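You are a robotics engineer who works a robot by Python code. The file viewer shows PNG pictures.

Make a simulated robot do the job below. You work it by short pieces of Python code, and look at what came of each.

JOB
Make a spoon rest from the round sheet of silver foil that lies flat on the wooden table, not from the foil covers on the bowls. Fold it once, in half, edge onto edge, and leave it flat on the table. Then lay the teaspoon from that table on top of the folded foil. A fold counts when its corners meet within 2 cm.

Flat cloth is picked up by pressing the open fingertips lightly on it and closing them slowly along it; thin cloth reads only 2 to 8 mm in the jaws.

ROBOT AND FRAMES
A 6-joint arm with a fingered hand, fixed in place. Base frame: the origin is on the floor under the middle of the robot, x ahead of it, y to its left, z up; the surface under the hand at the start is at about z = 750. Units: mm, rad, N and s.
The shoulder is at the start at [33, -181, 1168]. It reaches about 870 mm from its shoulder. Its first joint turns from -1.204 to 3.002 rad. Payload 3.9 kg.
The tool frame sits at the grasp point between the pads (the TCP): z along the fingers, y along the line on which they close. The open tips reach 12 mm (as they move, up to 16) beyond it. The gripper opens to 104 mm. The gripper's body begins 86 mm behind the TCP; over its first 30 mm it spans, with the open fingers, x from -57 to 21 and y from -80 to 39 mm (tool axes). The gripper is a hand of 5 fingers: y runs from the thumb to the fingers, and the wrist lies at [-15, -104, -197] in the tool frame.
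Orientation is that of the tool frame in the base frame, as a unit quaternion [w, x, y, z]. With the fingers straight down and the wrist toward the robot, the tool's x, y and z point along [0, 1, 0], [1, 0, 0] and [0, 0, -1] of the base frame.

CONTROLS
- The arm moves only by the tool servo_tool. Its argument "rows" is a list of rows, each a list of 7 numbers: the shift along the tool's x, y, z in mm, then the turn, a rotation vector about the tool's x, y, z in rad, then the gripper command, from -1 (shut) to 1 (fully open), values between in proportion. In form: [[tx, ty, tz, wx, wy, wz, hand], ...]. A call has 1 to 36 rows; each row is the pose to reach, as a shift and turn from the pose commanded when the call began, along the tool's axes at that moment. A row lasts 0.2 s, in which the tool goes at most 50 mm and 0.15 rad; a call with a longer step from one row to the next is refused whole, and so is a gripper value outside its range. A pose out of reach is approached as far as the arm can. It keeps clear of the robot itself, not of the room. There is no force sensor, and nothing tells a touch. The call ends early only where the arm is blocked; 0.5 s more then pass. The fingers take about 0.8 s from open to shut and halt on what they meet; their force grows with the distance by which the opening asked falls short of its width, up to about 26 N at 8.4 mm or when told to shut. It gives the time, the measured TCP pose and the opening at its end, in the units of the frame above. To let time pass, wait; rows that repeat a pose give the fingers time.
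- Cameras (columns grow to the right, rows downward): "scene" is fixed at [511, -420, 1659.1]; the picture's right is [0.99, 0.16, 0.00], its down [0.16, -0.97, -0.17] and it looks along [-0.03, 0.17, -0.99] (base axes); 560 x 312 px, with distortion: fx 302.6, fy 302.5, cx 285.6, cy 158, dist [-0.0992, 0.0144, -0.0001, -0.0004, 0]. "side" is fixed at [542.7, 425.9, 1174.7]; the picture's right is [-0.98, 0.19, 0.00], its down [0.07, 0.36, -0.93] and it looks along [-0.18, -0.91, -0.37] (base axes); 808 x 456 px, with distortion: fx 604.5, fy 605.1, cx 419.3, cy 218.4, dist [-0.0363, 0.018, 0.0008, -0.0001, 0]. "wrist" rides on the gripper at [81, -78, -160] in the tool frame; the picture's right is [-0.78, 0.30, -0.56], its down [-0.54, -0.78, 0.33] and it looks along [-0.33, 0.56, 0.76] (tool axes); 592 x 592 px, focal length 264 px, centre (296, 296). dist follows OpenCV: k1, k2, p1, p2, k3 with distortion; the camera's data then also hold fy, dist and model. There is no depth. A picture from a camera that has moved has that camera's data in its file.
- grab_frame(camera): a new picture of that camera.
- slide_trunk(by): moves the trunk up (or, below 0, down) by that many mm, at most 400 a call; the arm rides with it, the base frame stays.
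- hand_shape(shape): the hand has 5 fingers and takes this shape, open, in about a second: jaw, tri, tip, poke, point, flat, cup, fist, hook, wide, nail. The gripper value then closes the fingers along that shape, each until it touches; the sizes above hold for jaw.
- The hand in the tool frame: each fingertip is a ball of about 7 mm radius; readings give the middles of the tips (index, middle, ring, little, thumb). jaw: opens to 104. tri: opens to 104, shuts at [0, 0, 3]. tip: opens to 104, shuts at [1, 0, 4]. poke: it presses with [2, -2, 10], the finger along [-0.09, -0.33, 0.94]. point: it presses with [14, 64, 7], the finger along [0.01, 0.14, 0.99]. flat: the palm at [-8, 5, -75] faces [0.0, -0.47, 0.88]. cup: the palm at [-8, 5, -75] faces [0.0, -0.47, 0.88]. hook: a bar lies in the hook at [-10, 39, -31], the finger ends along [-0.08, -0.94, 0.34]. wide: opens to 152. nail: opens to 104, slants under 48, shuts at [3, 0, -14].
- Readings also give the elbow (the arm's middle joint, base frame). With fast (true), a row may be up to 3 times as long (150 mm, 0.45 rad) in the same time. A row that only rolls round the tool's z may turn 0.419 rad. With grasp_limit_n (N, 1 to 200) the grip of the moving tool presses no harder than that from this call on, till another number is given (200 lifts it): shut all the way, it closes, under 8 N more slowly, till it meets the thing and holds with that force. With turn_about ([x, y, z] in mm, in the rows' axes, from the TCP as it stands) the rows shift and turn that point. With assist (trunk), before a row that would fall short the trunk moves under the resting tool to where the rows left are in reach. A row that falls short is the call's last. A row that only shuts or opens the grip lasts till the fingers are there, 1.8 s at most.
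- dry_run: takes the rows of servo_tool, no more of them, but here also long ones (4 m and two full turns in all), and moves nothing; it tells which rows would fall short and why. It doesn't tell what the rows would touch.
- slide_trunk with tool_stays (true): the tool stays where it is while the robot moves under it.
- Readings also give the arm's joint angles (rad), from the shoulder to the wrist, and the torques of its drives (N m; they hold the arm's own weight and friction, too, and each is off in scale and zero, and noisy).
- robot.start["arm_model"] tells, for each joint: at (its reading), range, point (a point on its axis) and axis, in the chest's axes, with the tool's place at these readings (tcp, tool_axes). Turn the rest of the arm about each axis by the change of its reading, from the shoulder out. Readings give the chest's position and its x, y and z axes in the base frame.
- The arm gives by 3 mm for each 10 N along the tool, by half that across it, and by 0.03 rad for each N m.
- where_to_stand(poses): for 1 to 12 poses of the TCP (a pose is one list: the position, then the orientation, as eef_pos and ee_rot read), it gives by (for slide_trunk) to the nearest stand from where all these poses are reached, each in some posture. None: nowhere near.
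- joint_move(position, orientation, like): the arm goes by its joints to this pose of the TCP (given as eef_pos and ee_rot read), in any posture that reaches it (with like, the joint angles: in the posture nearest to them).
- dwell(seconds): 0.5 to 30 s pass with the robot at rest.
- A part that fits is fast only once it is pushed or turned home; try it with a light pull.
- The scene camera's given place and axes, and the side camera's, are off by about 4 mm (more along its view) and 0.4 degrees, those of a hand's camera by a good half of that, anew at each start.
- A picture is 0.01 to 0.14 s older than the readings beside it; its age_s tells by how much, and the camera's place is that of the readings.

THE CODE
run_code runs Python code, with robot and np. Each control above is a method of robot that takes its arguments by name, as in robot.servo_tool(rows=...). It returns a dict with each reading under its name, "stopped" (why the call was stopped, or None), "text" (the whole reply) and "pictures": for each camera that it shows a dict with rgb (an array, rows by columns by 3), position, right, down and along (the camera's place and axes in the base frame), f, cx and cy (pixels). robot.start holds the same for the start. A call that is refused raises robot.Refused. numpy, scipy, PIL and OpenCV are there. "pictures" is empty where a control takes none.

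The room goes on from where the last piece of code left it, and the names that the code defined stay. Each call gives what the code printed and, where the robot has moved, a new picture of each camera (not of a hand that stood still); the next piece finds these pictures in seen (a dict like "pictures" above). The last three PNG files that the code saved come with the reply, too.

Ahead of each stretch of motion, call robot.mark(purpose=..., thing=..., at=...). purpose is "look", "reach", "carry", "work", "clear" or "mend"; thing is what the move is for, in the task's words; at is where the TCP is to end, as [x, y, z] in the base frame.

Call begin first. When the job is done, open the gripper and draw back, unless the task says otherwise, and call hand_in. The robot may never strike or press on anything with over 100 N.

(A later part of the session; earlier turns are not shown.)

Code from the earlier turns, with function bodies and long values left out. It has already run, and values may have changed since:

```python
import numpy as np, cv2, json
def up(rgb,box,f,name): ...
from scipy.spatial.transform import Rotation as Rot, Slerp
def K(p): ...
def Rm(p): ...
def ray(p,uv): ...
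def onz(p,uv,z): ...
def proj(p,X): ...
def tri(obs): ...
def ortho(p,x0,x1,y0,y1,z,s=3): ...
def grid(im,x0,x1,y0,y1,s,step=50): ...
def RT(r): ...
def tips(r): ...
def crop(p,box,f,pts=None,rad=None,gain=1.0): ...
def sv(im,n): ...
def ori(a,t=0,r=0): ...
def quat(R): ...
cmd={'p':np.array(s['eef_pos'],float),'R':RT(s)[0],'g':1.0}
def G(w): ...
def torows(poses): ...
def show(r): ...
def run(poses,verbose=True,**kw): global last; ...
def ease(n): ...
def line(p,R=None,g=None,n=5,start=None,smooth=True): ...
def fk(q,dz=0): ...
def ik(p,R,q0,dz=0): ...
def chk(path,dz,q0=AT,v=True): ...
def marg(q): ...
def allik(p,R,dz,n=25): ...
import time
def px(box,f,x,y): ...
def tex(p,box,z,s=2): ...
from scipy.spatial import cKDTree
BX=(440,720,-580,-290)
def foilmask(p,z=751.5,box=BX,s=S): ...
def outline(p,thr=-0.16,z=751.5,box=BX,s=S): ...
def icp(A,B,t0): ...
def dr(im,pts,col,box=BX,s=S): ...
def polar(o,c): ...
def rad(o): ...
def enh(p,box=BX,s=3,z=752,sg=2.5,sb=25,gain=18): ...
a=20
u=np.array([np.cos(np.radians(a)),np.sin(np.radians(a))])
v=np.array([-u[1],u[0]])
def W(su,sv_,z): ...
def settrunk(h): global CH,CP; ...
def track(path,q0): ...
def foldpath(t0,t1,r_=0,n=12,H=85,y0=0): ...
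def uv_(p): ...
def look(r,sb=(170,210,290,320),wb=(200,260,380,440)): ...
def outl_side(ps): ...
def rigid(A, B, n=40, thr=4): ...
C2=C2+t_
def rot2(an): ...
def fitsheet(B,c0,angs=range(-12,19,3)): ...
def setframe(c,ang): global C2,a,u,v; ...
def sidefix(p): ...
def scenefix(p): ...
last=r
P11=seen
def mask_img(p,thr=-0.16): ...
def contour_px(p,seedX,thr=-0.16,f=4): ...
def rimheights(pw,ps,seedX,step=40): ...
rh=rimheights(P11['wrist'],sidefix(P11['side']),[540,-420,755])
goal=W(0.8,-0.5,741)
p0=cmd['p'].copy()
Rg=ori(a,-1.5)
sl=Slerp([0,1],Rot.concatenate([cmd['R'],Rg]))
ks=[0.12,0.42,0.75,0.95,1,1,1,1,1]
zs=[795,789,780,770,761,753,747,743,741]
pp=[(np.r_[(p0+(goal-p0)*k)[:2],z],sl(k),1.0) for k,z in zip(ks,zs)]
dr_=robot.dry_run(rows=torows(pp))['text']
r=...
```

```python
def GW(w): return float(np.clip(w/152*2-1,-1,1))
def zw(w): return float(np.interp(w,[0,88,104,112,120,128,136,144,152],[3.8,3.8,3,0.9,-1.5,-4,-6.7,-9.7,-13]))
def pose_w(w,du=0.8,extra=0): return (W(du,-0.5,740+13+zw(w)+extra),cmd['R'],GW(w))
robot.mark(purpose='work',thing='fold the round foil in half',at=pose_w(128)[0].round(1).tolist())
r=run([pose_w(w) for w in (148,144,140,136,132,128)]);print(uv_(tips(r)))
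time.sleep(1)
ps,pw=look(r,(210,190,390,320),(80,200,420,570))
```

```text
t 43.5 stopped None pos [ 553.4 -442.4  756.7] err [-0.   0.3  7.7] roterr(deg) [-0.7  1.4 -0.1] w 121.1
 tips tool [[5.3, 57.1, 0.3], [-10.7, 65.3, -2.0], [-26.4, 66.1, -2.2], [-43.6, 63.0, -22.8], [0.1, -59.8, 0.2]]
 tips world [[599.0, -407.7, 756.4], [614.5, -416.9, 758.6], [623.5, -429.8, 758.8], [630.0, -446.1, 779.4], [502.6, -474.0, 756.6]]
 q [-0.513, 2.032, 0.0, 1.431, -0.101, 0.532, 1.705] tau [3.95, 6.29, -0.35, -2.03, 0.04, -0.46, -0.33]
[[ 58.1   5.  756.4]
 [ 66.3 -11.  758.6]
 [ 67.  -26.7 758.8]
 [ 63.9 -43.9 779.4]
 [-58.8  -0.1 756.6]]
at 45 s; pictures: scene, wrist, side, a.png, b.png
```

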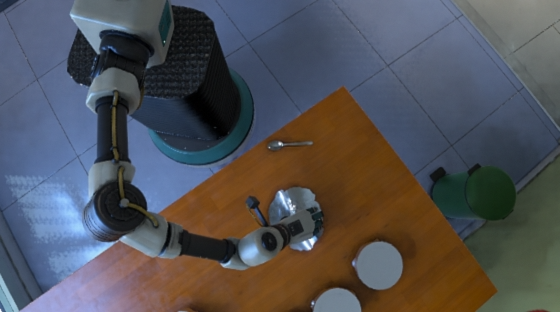

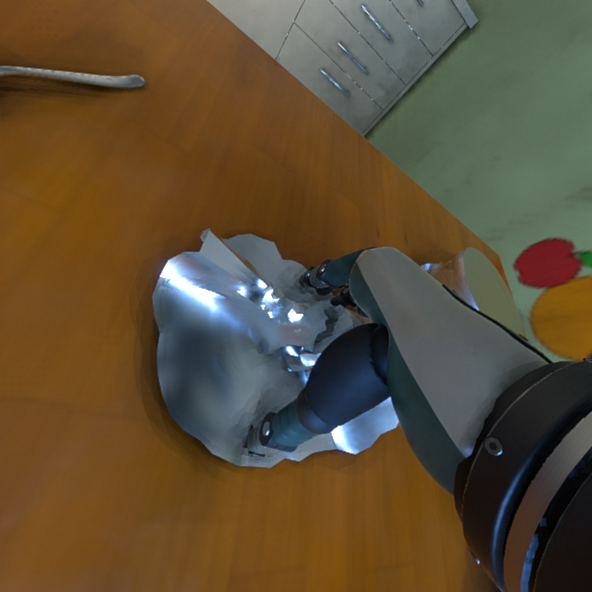

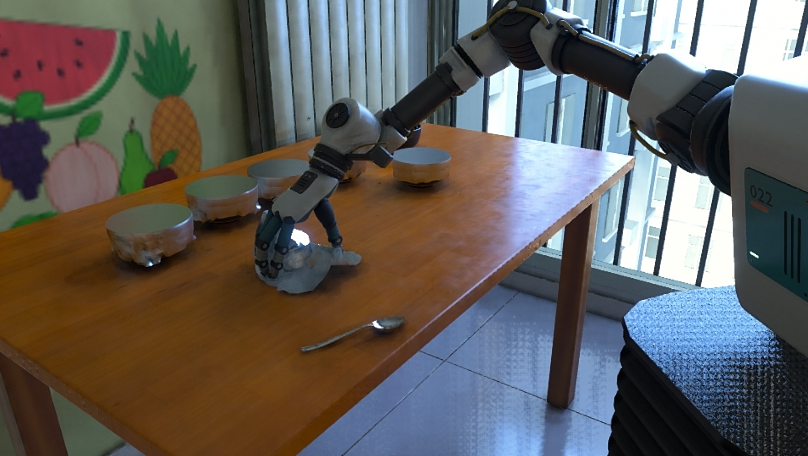

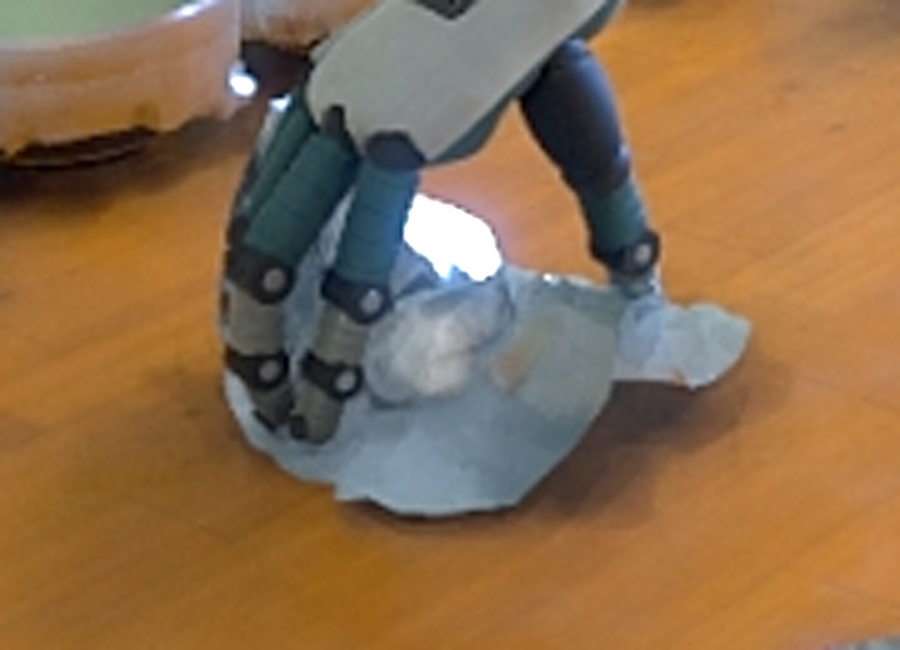

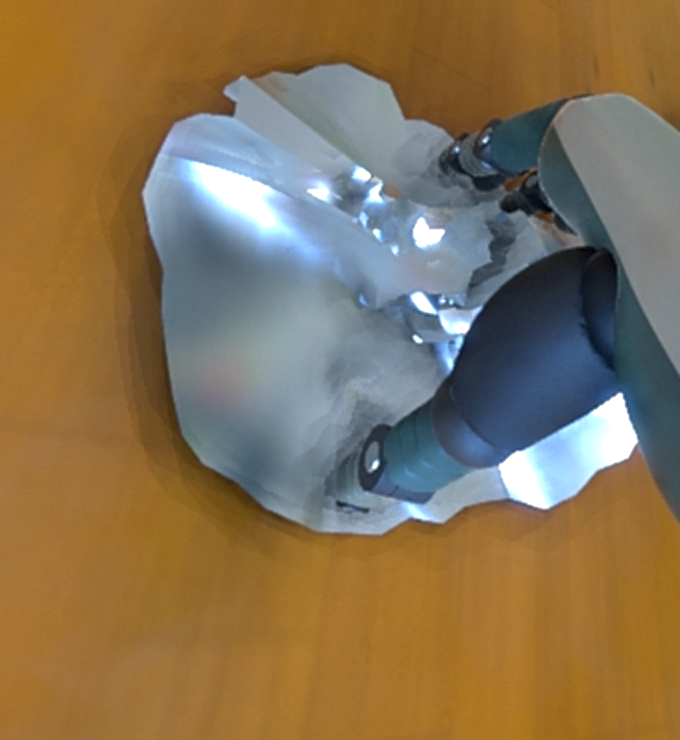

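```python
P12=seen
print(robot.dry_run(rows=[[0,0,0,0,0,0,cmd['g']]])['text'])
sv(crop(P12['side'],(245,200,370,302),8,None,7,1.6),'a');sv(crop(P12['wrist'],(140,215,410,480),3.6,None,7,1.3),'b')
sv(grid(ortho(scenefix(P12['scene']),*BX,780,3),*BX,3),'c')
rh=rimheights(P12['wrist'],sidefix(P12['side']),[560,-370,760],30)
print(uv_(rh).round(0).astype(int).tolist())
```

```text
every row is in reach
fingertips at the last pose, as now bent (base frame): [[600.0, -406.0, 749.0], [612.0, -418.0, 749.0], [613.0, -436.0, 751.0], [620.0, -451.0, 768.0], [499.0, -477.0, 748.0]]
[[86, -9, 795], [86, -7, 788], [83, -4, 783], [88, -5, 772], [88, -2, 765], [85, -1, 758], [82, 3, 753], [82, 11, 752], [81, 19, 751], [77, 25, 750], [76, 32, 750], [79, 38, 752], [82, 45, 753], [78, 51, 754], [76, 58, 753], [74, 64, 752], [69, 69, 752], [64, 73, 752], [57, 76, 752], [51, 80, 754], [49, 86, 756], [46, 91, 760], [40, 92, 760], [37, 90, 758], [28, 88, 762], [22, 90, 764], [18, 93, 765], [13, 96, 766], [8, 98, 768], [3, 99, 768], [-3, 99, 768], [-11, 97, 777], [-14, 95, 774], [-14, 94, 766], [-22, 92, 774], [-31, 88, 790], [-33, 86, 788], [-35, 84, 787], [-32, 81, 768], [-34, 79, 766], [-38, 77, 765], [-41, 76, 765], [-44, 74, 764], [-50, 72, 774], [-51, 70, 766], [-54, 67, 768], [-56, 65, 766], [-59, 62, 764], [-61, 58, 762], [-63, 55, 760], [-66, 51, 758], [-67, 44, 747], [-70, 42, 760], [-70, 37, 759], [-71, 32, 758], [-73, 27, 757], [-74, 22, 756], [-75, 17, 755], [-75, 12, 754], [-75, 6, 752], [-74, 0, 750], [-73, -4, 750], [-72, -7, 754], [-72, -8, 762], [-70, -7, 770], [-68, -5, 780], [-66, -4, 786], [-66, -7, 790], [-64, -7, 796]]
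at 48 s; pictures: scene, wrist, side, a.png, b.png, c.png
```

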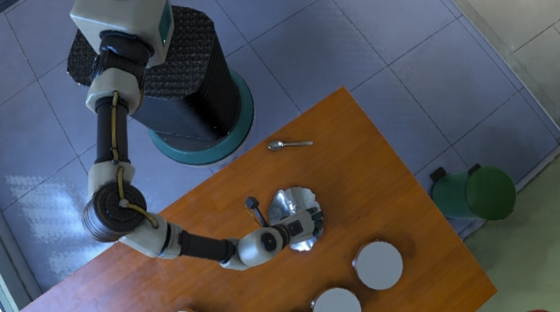

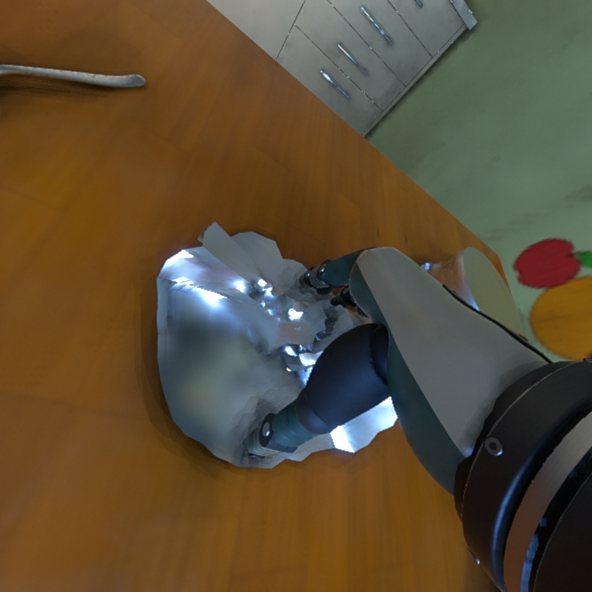

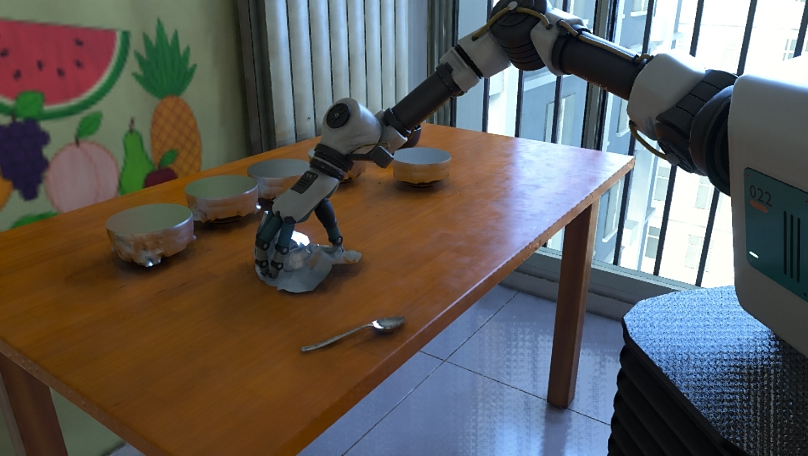

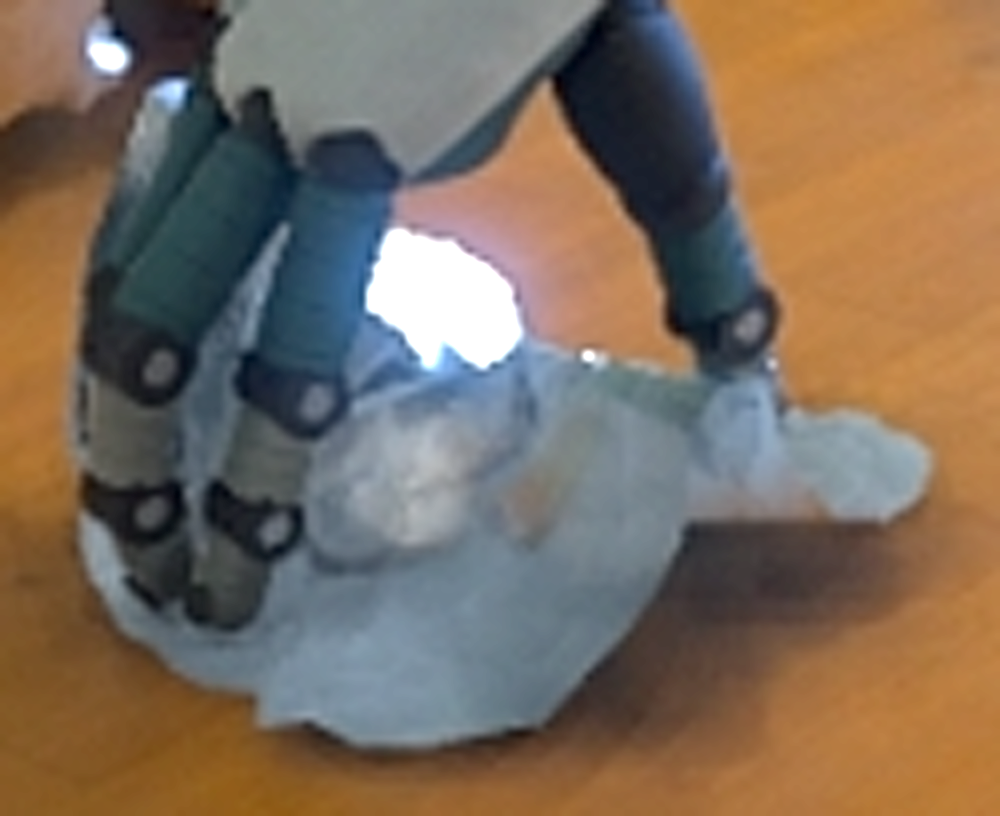

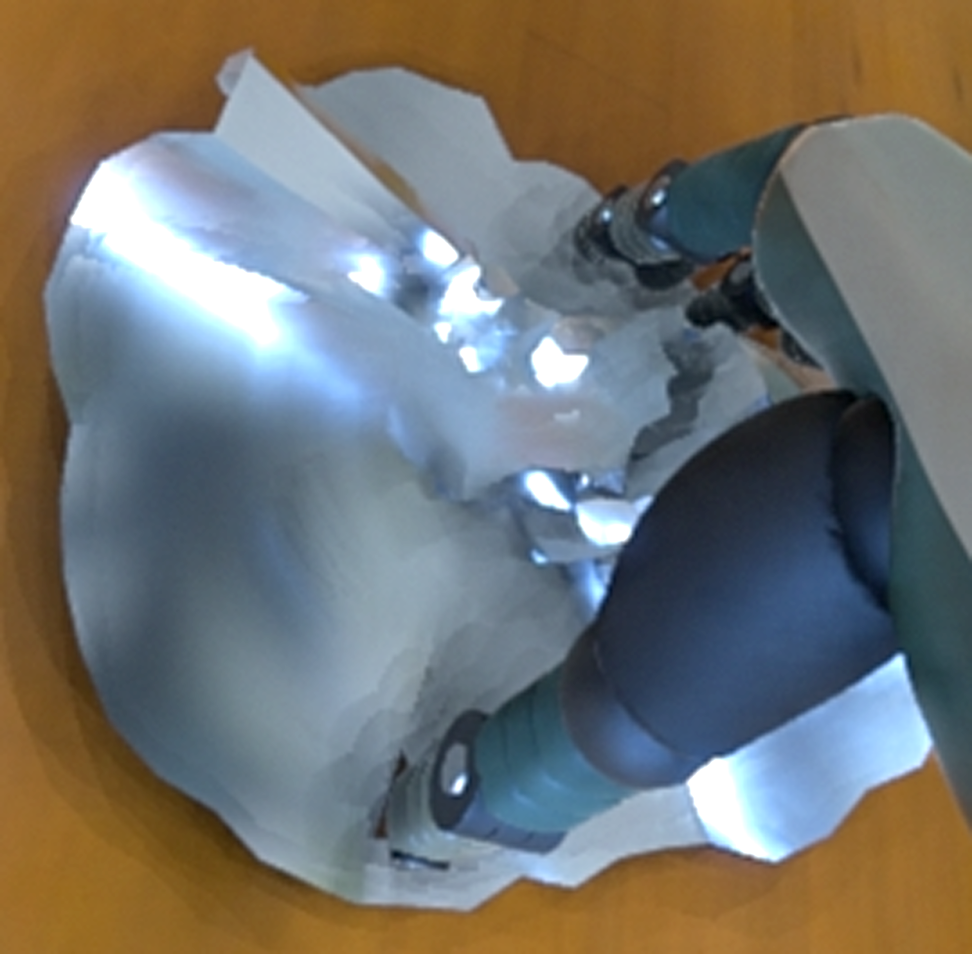

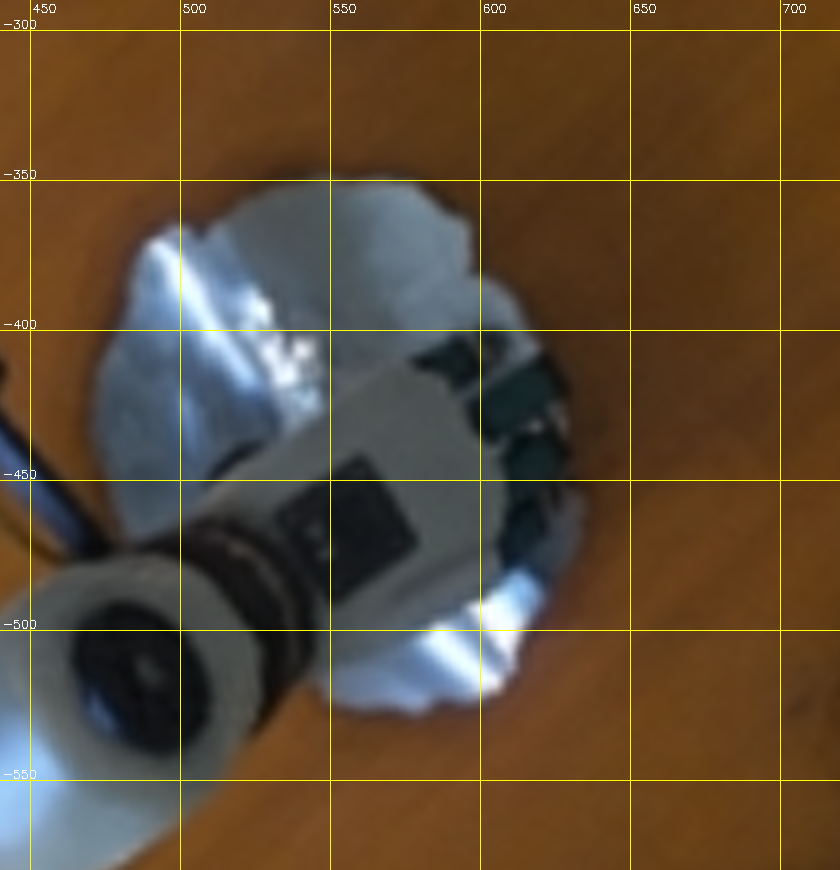

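```python
robot.mark(purpose='mend',thing='spread the round foil flat again',at=pose_w(152)[0].round(1).tolist())
r=run([pose_w(w,extra=0.5) for w in (132,137,142,147,152)]);print(uv_(tips(r)))
time.sleep(1)
ps,pw=look(r,(210,190,390,320),(80,200,420,570))
```

```text
t 51.2 stopped None pos [ 552.9 -443.2  741.8] err [-0.5 -0.5  1.3] roterr(deg) [-0.3  0.6  0.1] w 151.8
 tips tool [[5.6, 83.1, -15.4], [-10.8, 84.5, -13.7], [-28.1, 84.7, -17.3], [-45.4, 78.5, -38.4], [-2.6, -83.5, -17.3]]
 tips world [[620.1, -394.4, 758.5], [630.0, -407.6, 756.8], [639.4, -422.2, 760.3], [643.1, -440.3, 781.3], [483.3, -489.9, 757.8]]
 q [-0.539, 2.019, 0.0, 1.452, -0.033, 0.496, 1.625] tau [9.31, 8.04, -0.34, -4.93, 0.62, -0.11, -0.12]
[[ 83.    5.1 758.5]
 [ 84.4 -11.3 756.8]
 [ 84.6 -28.6 760.3]
 [ 78.1 -45.9 781.3]
 [-83.6  -3.4 757.8]]
at 51 s; pictures: scene, wrist, side, a.png, b.png
```

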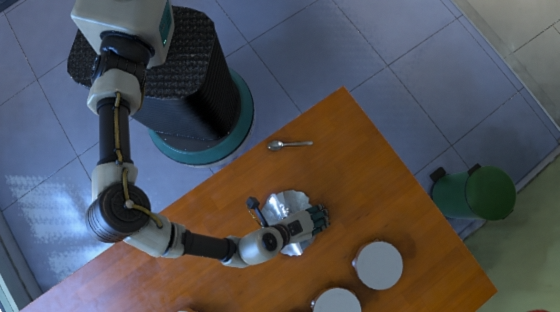

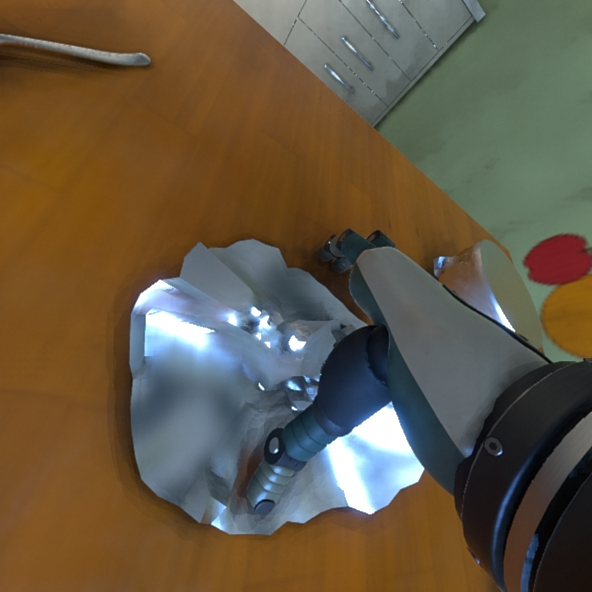

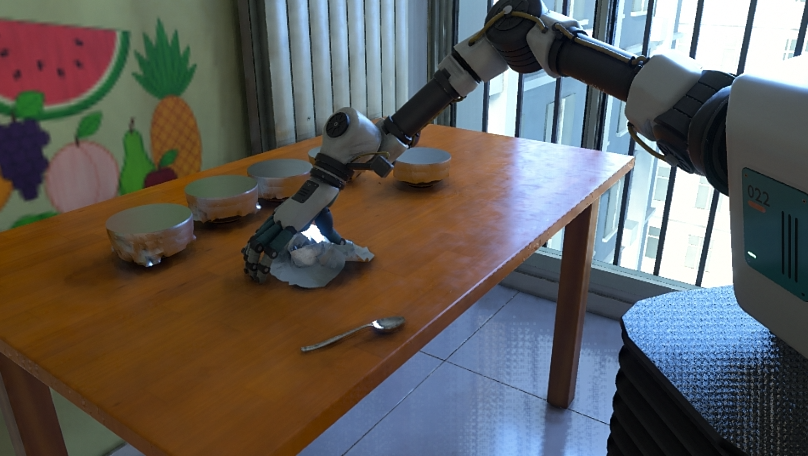

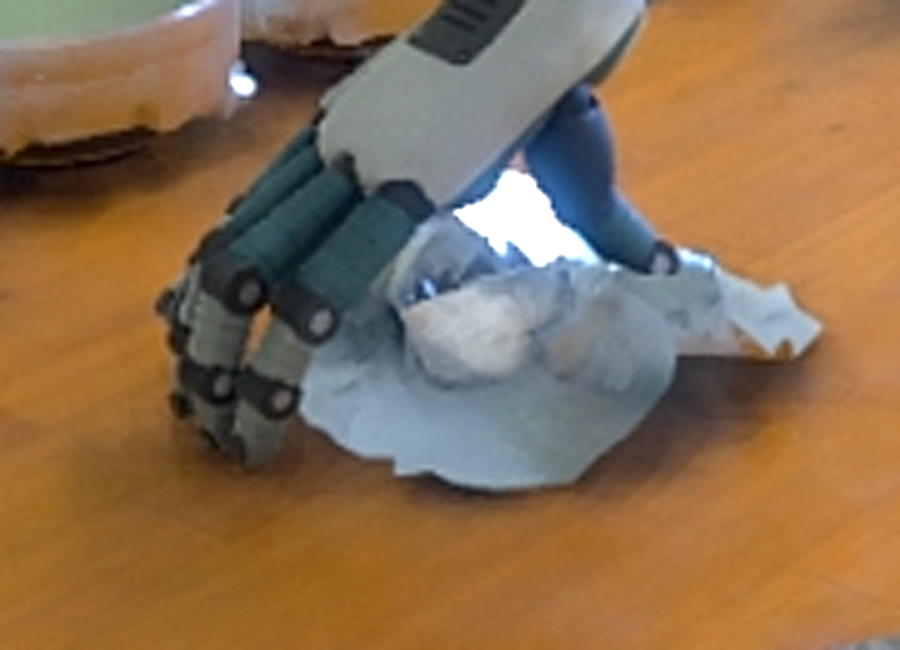

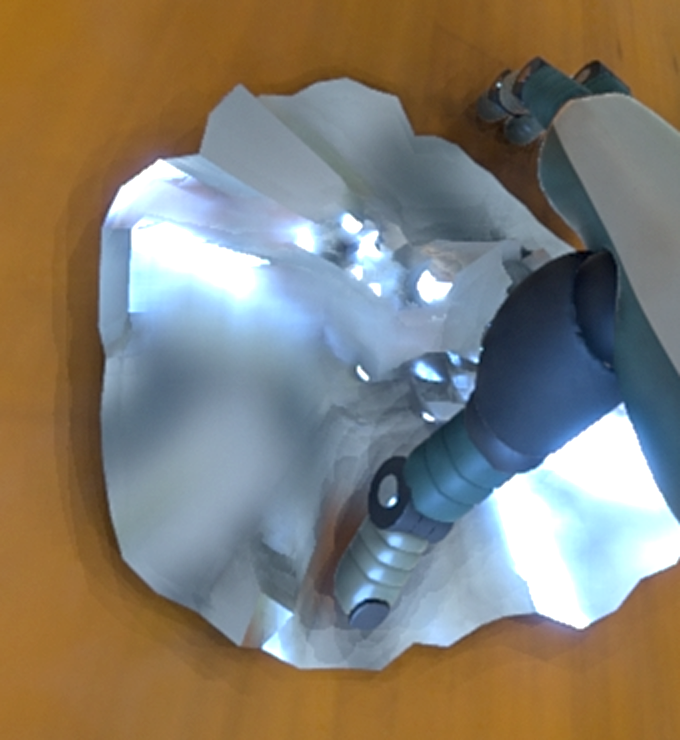

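```python
P13=seen
sv(crop(P13['side'],(240,205,385,300),7,None,7,1.6),'a');sv(crop(P13['wrist'],(115,225,435,545),3,None,7,1.3),'b')
def ortho_uv(p,z,U=(-140,140),V=(-140,140),s=3):
    us=np.arange(U[0],U[1],1/s);vs=np.arange(V[1],V[0],-1/s);A,B=np.meshgrid(us,vs)
    X=C2[0]+A*u[0]+B*v[0];Y=C2[1]+A*u[1]+B*v[1]
    q=proj(p,np.c_[X.ravel(),Y.ravel(),np.full(X.size,z)]).astype(np.float32)
    im=cv2.remap(p['rgb'],q[:,0].reshape(X.shape),q[:,1].reshape(X.shape),cv2.INTER_CUBIC)
    im=(255*np.clip(im/255.*1.25,0,1)**0.9).astype(np.uint8)
    return grid(im,U[0],U[1],V[0],V[1],s)
def mark_tips(im,r,U=(-140,140),V=(-140,140),s=3):
    for q in uv_(tips(r)): cv2.circle(im,(int((q[0]-U[0])*s),int((V[1]-q[1])*s)),int(7*s),(0,255,0),1)
    return im
sv(np.hstack([mark_tips(ortho_uv(P13['wrist'],753,s=2),last,s=2),ortho_uv(scenefix(P13['scene']),765,s=2)]),'c')
rh=rimheights(P13['wrist'],sidefix(P13['side']),[540,-380,760],30)
print(uv_(rh).round(0).astype(int).tolist())
```

```text
[[98, -17, 798], [97, -13, 794], [96, -13, 786], [98, -8, 782], [103, -3, 778], [101, 1, 774], [99, -1, 768], [99, 3, 767], [97, 6, 762], [91, 7, 758], [80, 11, 758], [71, 9, 760], [85, -3, 750], [86, -8, 750], [84, -15, 748], [85, -22, 749], [86, -26, 754], [83, -30, 750], [80, -36, 744], [62, -12, 749], [62, -3, 748], [62, 5, 749], [61, 13, 749], [59, 19, 748], [55, 25, 748], [56, 31, 748], [58, 37, 751], [60, 43, 752], [57, 49, 752], [56, 54, 752], [54, 60, 752], [50, 65, 752], [45, 69, 752], [38, 72, 752], [32, 75, 752], [28, 79, 752], [23, 82, 754], [19, 87, 759], [14, 89, 762], [8, 90, 762], [3, 90, 759], [-2, 88, 760], [-6, 87, 759], [-10, 89, 760], [-12, 92, 760], [-15, 95, 762], [-28, 93, 783], [-39, 91, 800], [-42, 92, 799], [-45, 92, 798], [-47, 91, 798], [-44, 92, 778], [-51, 89, 794],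 [-49, 89, 776], [-51, 87, 774], [-53, 86, 770], [-58, 83, 784], [-60, 82, 782], [-62, 80, 780], [-62, 78, 764], [-66, 77, 778], [-68, 75, 776], [-71, 74, 774], [-72, 72, 763], [-75, 71, 770], [-77, 69, 767], [-79, 67, 762], [-82, 65, 761], [-99, 43, 750], [-99, 39, 751], [-100, 36, 752], [-100, 32, 752], [-101, 27, 752], [-103, 23, 752], [-103, 20, 754], [-103, 17, 755], [-104, 12, 752], [-105, 6, 750], [-105, 1, 748], [-104, -2, 749], [-104, -6, 749], [-103, -10, 750], [-102, -13, 750], [-101, -15, 754], [-99, -18, 756], [-96, -20, 758], [-93, -23, 758], [-93, -29, 757], [-92, -33, 758], [-89, -34, 762], [-86, -34, 767], [-84, -35, 770], [-82, -37, 774], [-82, -41, 775], [-82, -44, 777], [-82, -45, 782], [-82, -44, 787], [-80, -42, 793], [-78, -40, 799]]
at 51 s; pictures: a.png, b.png, c.png
```

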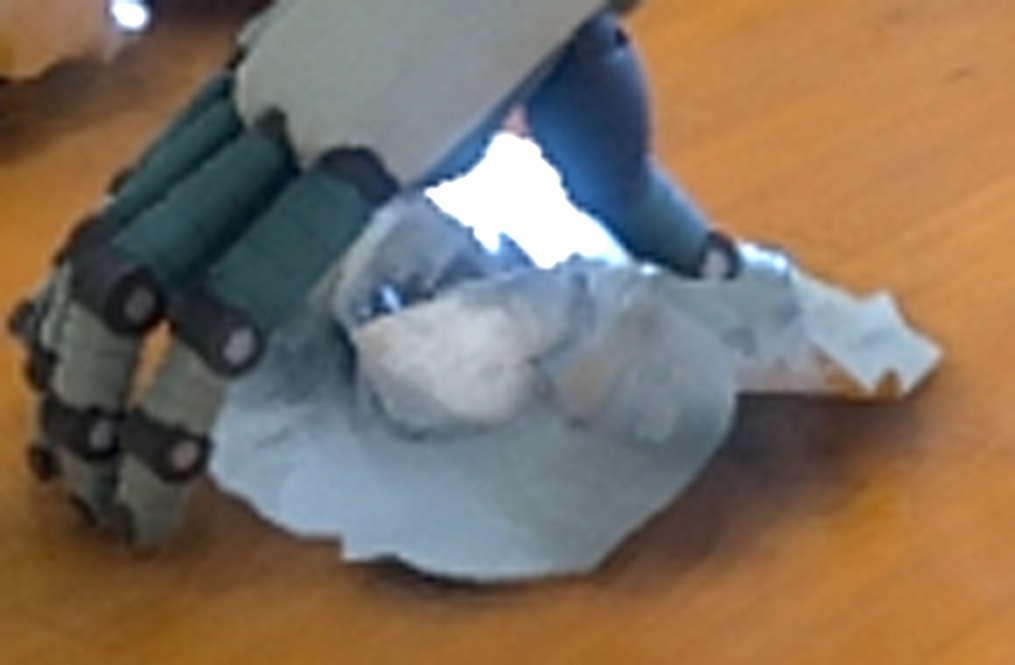

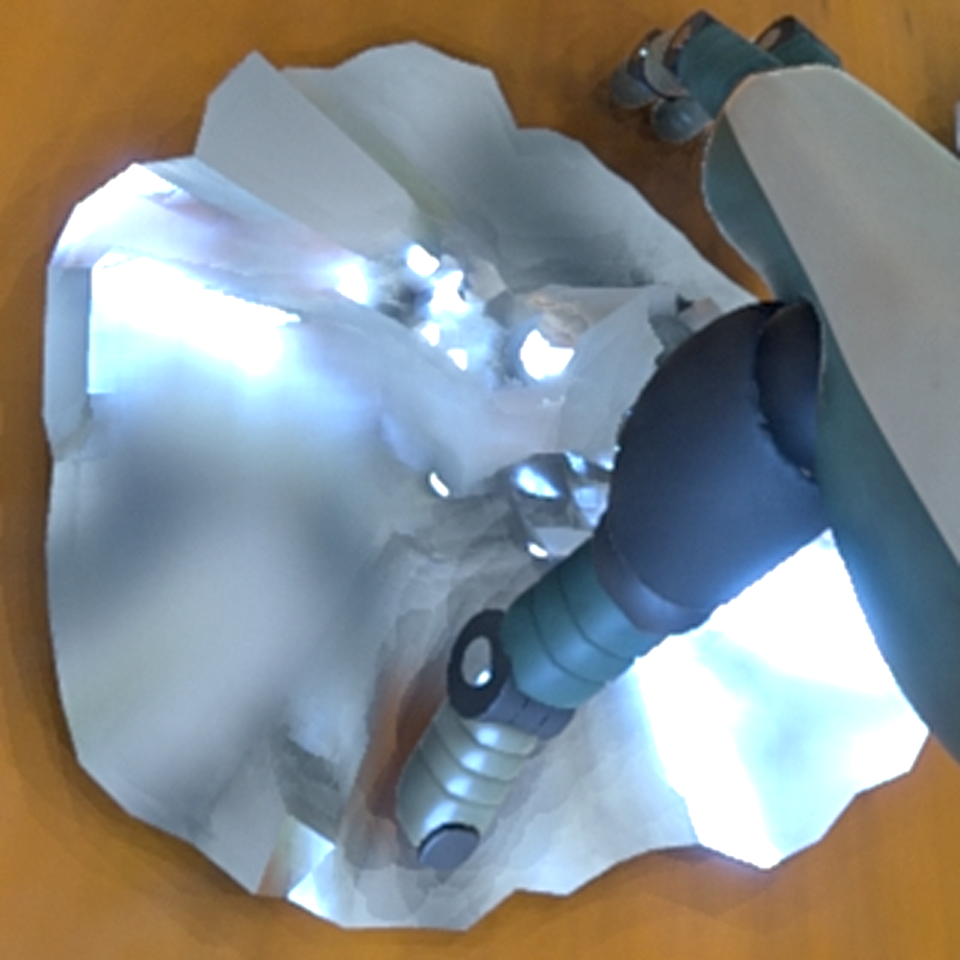

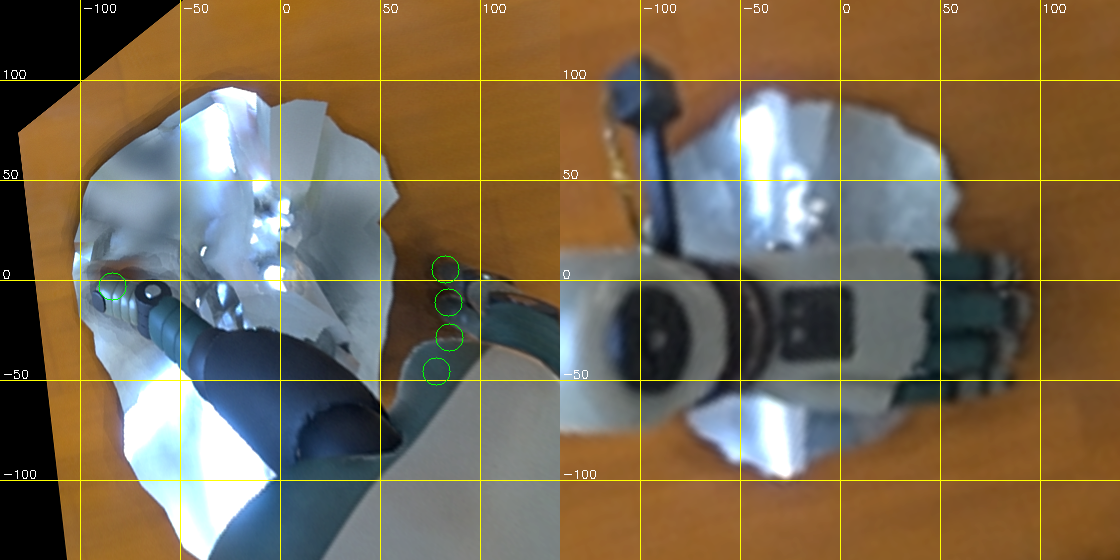

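```python
goal=W(-24,-0.5,753.5)
robot.mark(purpose='mend',thing='spread the round foil flat again',at=goal.round(1).tolist())
R_=cmd['R']
seq=[(0.8,748,152),(0,760,152),(-5,772,144),(-13,779,130),(-20,780,117),(-24,777,110),(-24,770,110),(-24,762,110),(-24,756,110),(-24,753.5,110)]
r=run([(W(du,-0.5,z),R_,GW(w)) for du,z,w in seq]);print(uv_(tips(r)))
ps,pw=look(r,(210,190,390,320),(80,200,420,570))
```

```text
t 54.0 stopped None pos [ 533.7 -455.7  760.7] err [1.3 0.2 7.2] roterr(deg) [ 0.   0.2 -0.1] w 103.6
 tips tool [[5.9, 49.6, 5.0], [-12.1, 55.3, 4.2], [-27.4, 53.0, 0.3], [-43.1, 52.9, -17.0], [-1.2, -54.2, 2.2]]
 tips world [[572.8, -424.4, 756.9], [587.1, -436.7, 757.8], [593.2, -450.9, 761.6], [601.1, -464.5, 778.9], [488.4, -485.4, 757.2]]
 q [-0.412, 1.911, 0.0, 1.436, -0.3, 0.578, 1.796] tau [3.39, 7.73, -0.3, -2.45, -0.02, -0.06, -0.19]
[[ 26.9   4.8 756.9]
 [ 32.6 -13.2 757.8]
 [ 30.2 -28.5 761.6]
 [ 29.6 -44.2 778.9]
 [-76.9  -2.2 757.2]]
at 55 s; pictures: scene, wrist, side, a.png, b.png
```

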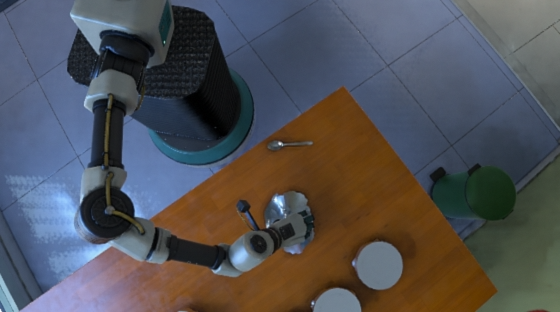

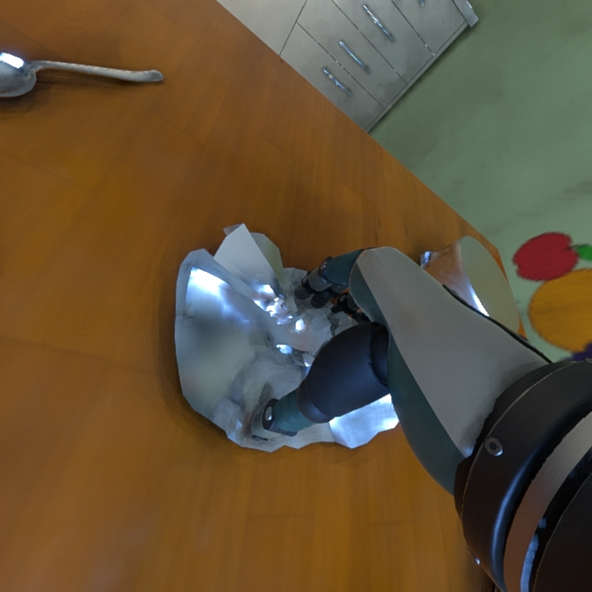

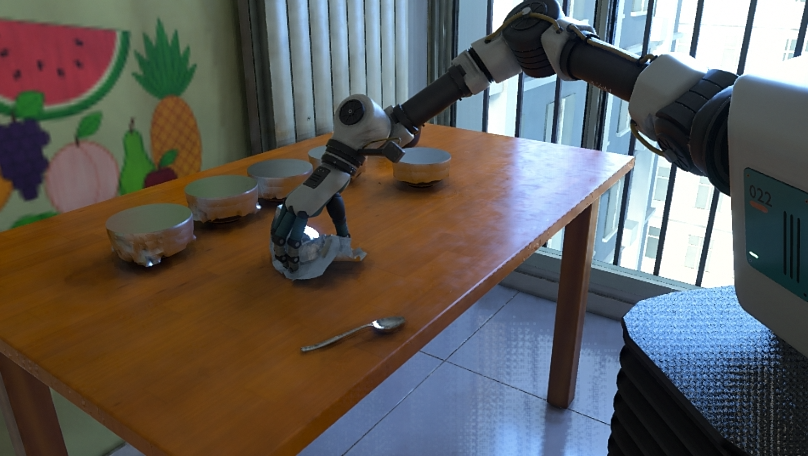

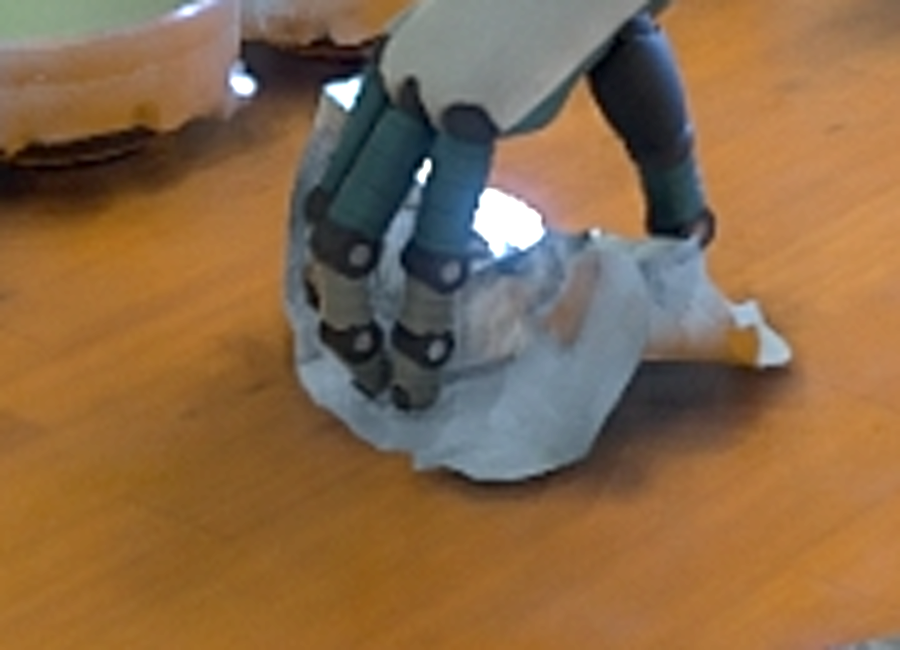

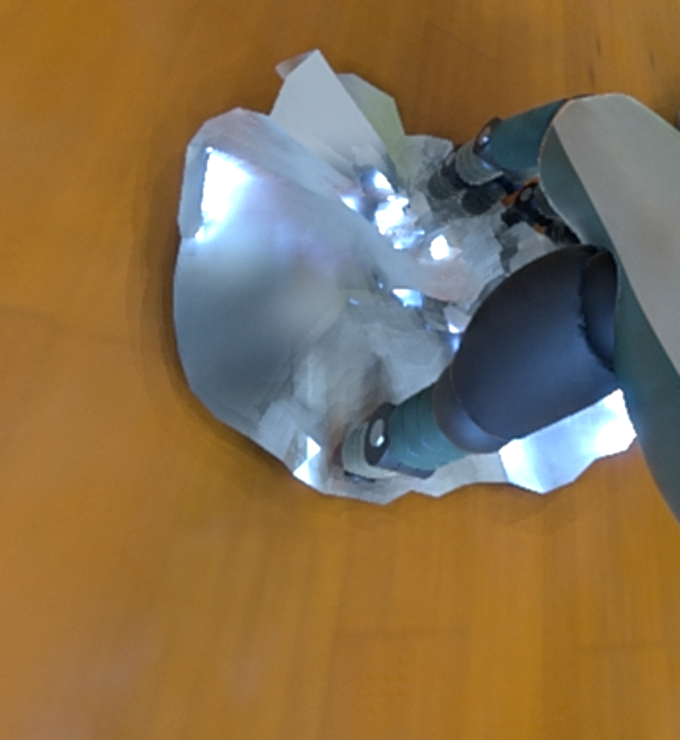

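```python
ws=np.linspace(114,152,12)
pp=[(W(-24,-0.5,753.5+zw(min(152,w+3))-zw(110)-1.0*(w-110)/42),cmd['R'],GW(w)) for w in ws]
robot.mark(purpose='mend',thing='spread the round foil flat again',at=pp[-1][0].round(1).tolist())
r=run(pp);print(uv_(tips(r)))
time.sleep(1)
ps,pw=look(r,(230,190,410,320),(80,200,420,570))
```

```text
t 58.0 stopped None pos [ 532.4 -455.1  741. ] err [0.  0.8 2.9] roterr(deg) [-0.4  0.6  0. ] w 151.9
 tips tool [[6.5, 82.2, -15.3], [-10.9, 84.2, -14.2], [-28.6, 84.0, -16.6], [-46.3, 78.0, -37.7], [-1.3, -84.0, -17.4]]
 tips world [[598.5, -406.1, 757.4], [609.4, -419.8, 756.3], [618.6, -435.0, 758.7], [622.7, -453.3, 779.7], [461.7, -500.8, 757.3]]
 q [-0.471, 1.927, 0.0, 1.442, -0.225, 0.541, 1.726] tau [7.62, 7.41, -0.34, -3.06, 0.6, -0.16, -0.18]
[[  58.4    6.6  757.4]
 [  60.4  -10.8  756.3]
 [  60.2  -28.5  758.7]
 [  53.9  -46.2  779.7]
 [-107.8   -1.2  757.3]]
at 58 s; pictures: scene, wrist, side, a.png, b.png
```

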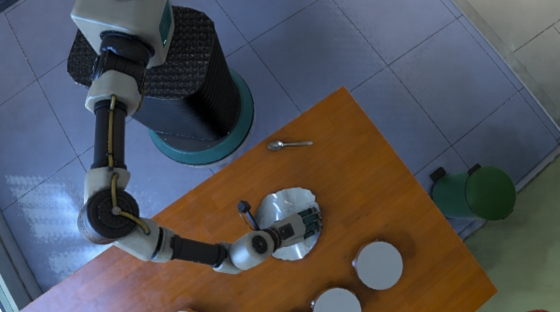

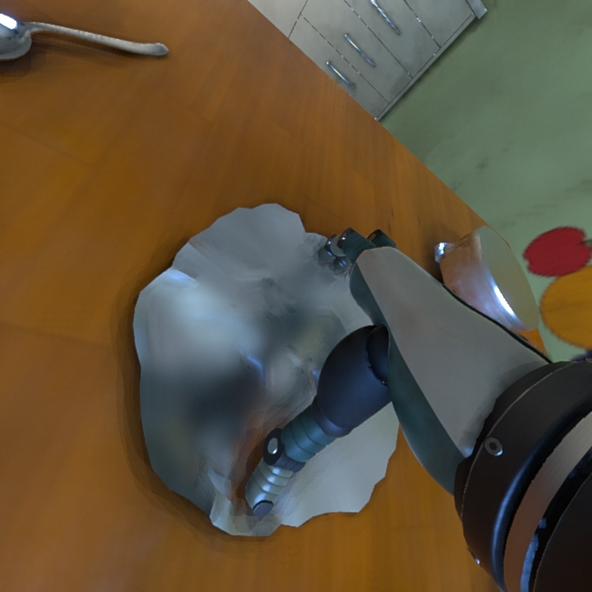

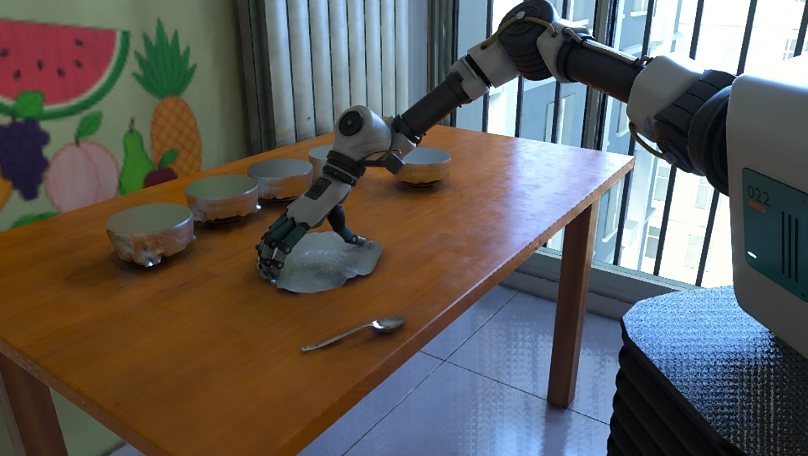

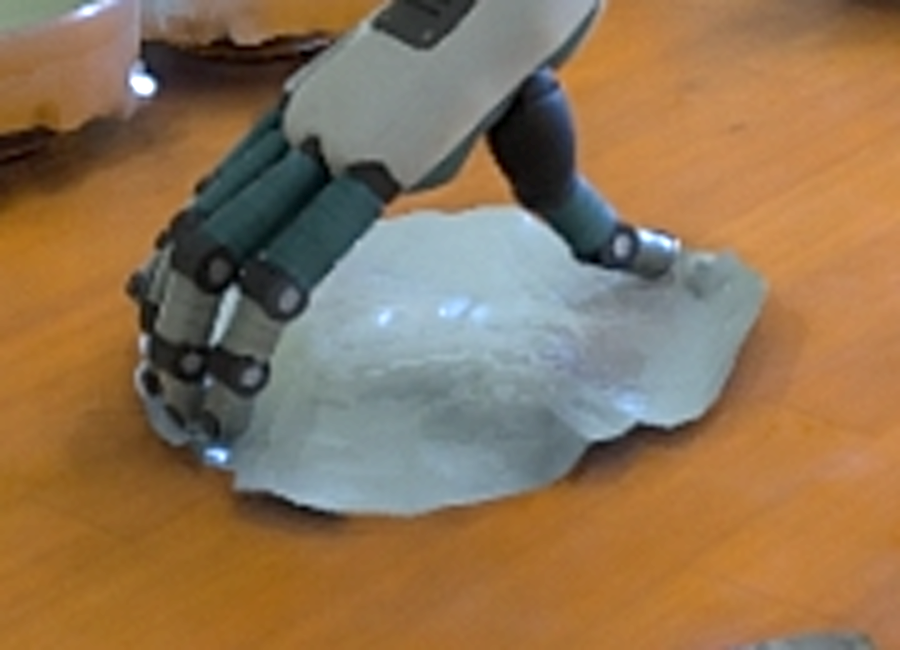

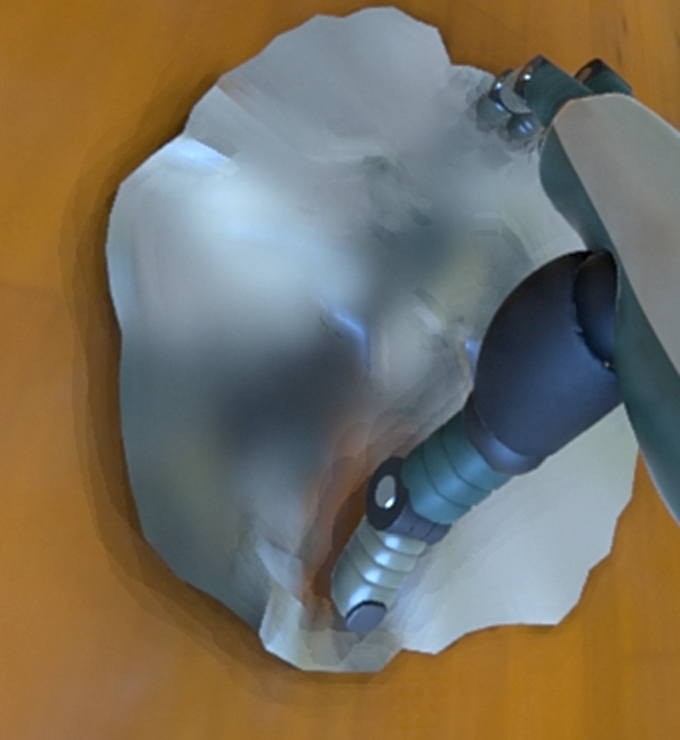

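```python
setframe(C2-24*u,32.0)
goal=W(0,0,792)
robot.mark(purpose='clear',thing='round foil',at=goal.round(1).tolist())
r=run(line(goal,n=5));print(uv_(tips(r)))
time.sleep(1)
ps=robot.grab_frame(camera='side')['pictures']['side'];pw=robot.grab_frame(camera='wrist')['pictures']['wrist'];sc_=robot.grab_frame(camera='scene')['pictures']['scene']
sv(crop(ps,(248,215,394,305),7,None,7,1.6),'a');sv(crop(pw,(100,235,380,535),3.2,None,7,1.2),'b')
sv(np.hstack([ortho_uv(pw,756,s=2),ortho_uv(scenefix(sc_),758,s=2)]),'c')
rh=rimheights(pw,sidefix(ps),[520,-410,756],30)
print(uv_(rh).round(0).astype(int).tolist())
```

```text
t 59.5 stopped None pos [ 531.6 -457.4  790.5] err [-0.5 -2.  -1.5] roterr(deg) [0.4 0.1 0.1] w 151.9
 tips tool [[6.5, 82.2, -15.3], [-10.8, 84.3, -12.9], [-28.6, 84.0, -16.6], [-46.3, 78.0, -37.7], [0.1, -83.9, -15.2]]
 tips world [[597.4, -408.6, 808.2], [608.5, -422.0, 805.7], [617.6, -437.4, 809.3], [621.5, -456.0, 830.1], [460.2, -502.2, 803.3]]
 q [-0.281, 1.871, 0.0, 1.426, -0.473, 0.668, 1.941] tau [10.0, 11.84, -0.42, -3.73, 1.33, -0.37, -0.13]
[[ 80.2   5.2 808.2]
 [ 82.4 -12.1 805.7]
 [ 82.1 -29.9 809.3]
 [ 75.5 -47.8 830.1]
 [-85.8  -1.5 803.3]]
[[107, 2, 792], [109, 1, 780], [105, -5, 776], [102, -11, 782], [92, -11, 794], [88, -17, 791], [83, -20, 800], [78, -33, 798], [74, -39, 794], [72, -47, 792], [69, -56, 792], [68, -66, 790], [65, -75, 789], [62, -77, 786], [59, -73, 780], [56, -70, 774], [65, -77, 755], [69, -69, 758], [75, -63, 760], [80, -55, 758], [50, -21, 798], [89, -39, 760], [93, -30, 760], [97, -21, 758], [100, -12, 758], [103, -4, 754], [105, 5, 754], [106, 14, 754], [104, 21, 752], [102, 29, 750], [104, 37, 754], [105, 44, 756], [102, 51, 754], [100, 59, 754], [95, 66, 754], [89, 71, 753], [81, 75, 752], [75, 79, 752], [70, 84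, 751], [61, 87, 751], [53, 90, 750], [45, 92, 750], [36, 93, 750], [27, 95, 752], [20, 97, 754], [13, 98, 752], [5, 99, 755], [-2, 101, 758], [-7, 102, 756], [-13, 101, 754], [-18, 100, 754], [-24, 100, 755], [-29, 98, 756], [-35, 97, 759], [-48, 92, 797], [-45, 92, 767], [-54, 88, 793], [-52, 86, 767], [-55, 83, 764], [-58, 80, 764], [-62, 78, 766], [-67, 76, 781], [-69, 74, 772], [-72, 71, 771], [-94, 42, 752], [-94, 39, 763], [-95, 35, 763], [-96, 29, 763], [-98, 24, 764], [-100, 20, 762], [-102, 16, 762], [-103, 10, 760], [-104, 5, 760], [-103, 0, 759], [-103, -5, 758], [-102, -10, 759], [-101, -14, 760], [-97, -18, 760], [-99, -25, 756], [-97, -9, 792], [-97, -15, 789], [-93, -19, 789], [-91, -41, 756], [-87, -46, 756], [-85, -52, 756], [-84, -30, 796], [-82, -34, 796], [-81, -38, 798], [-78, -74, 760], [-73, -80, 759], [-67, -83, 758], [-61, -89, 756], [-54, -96, 755], [-49, -96, 756], [-42, -99, 754], [-35, -105, 754], [-28, -107, 752], [-21, -109, 752], [-12, -118, 750], [-4, -114, 770], [-10, -91, 798]]
at 60 s; pictures: scene, wrist, side, a.png, b.png, c.png
```

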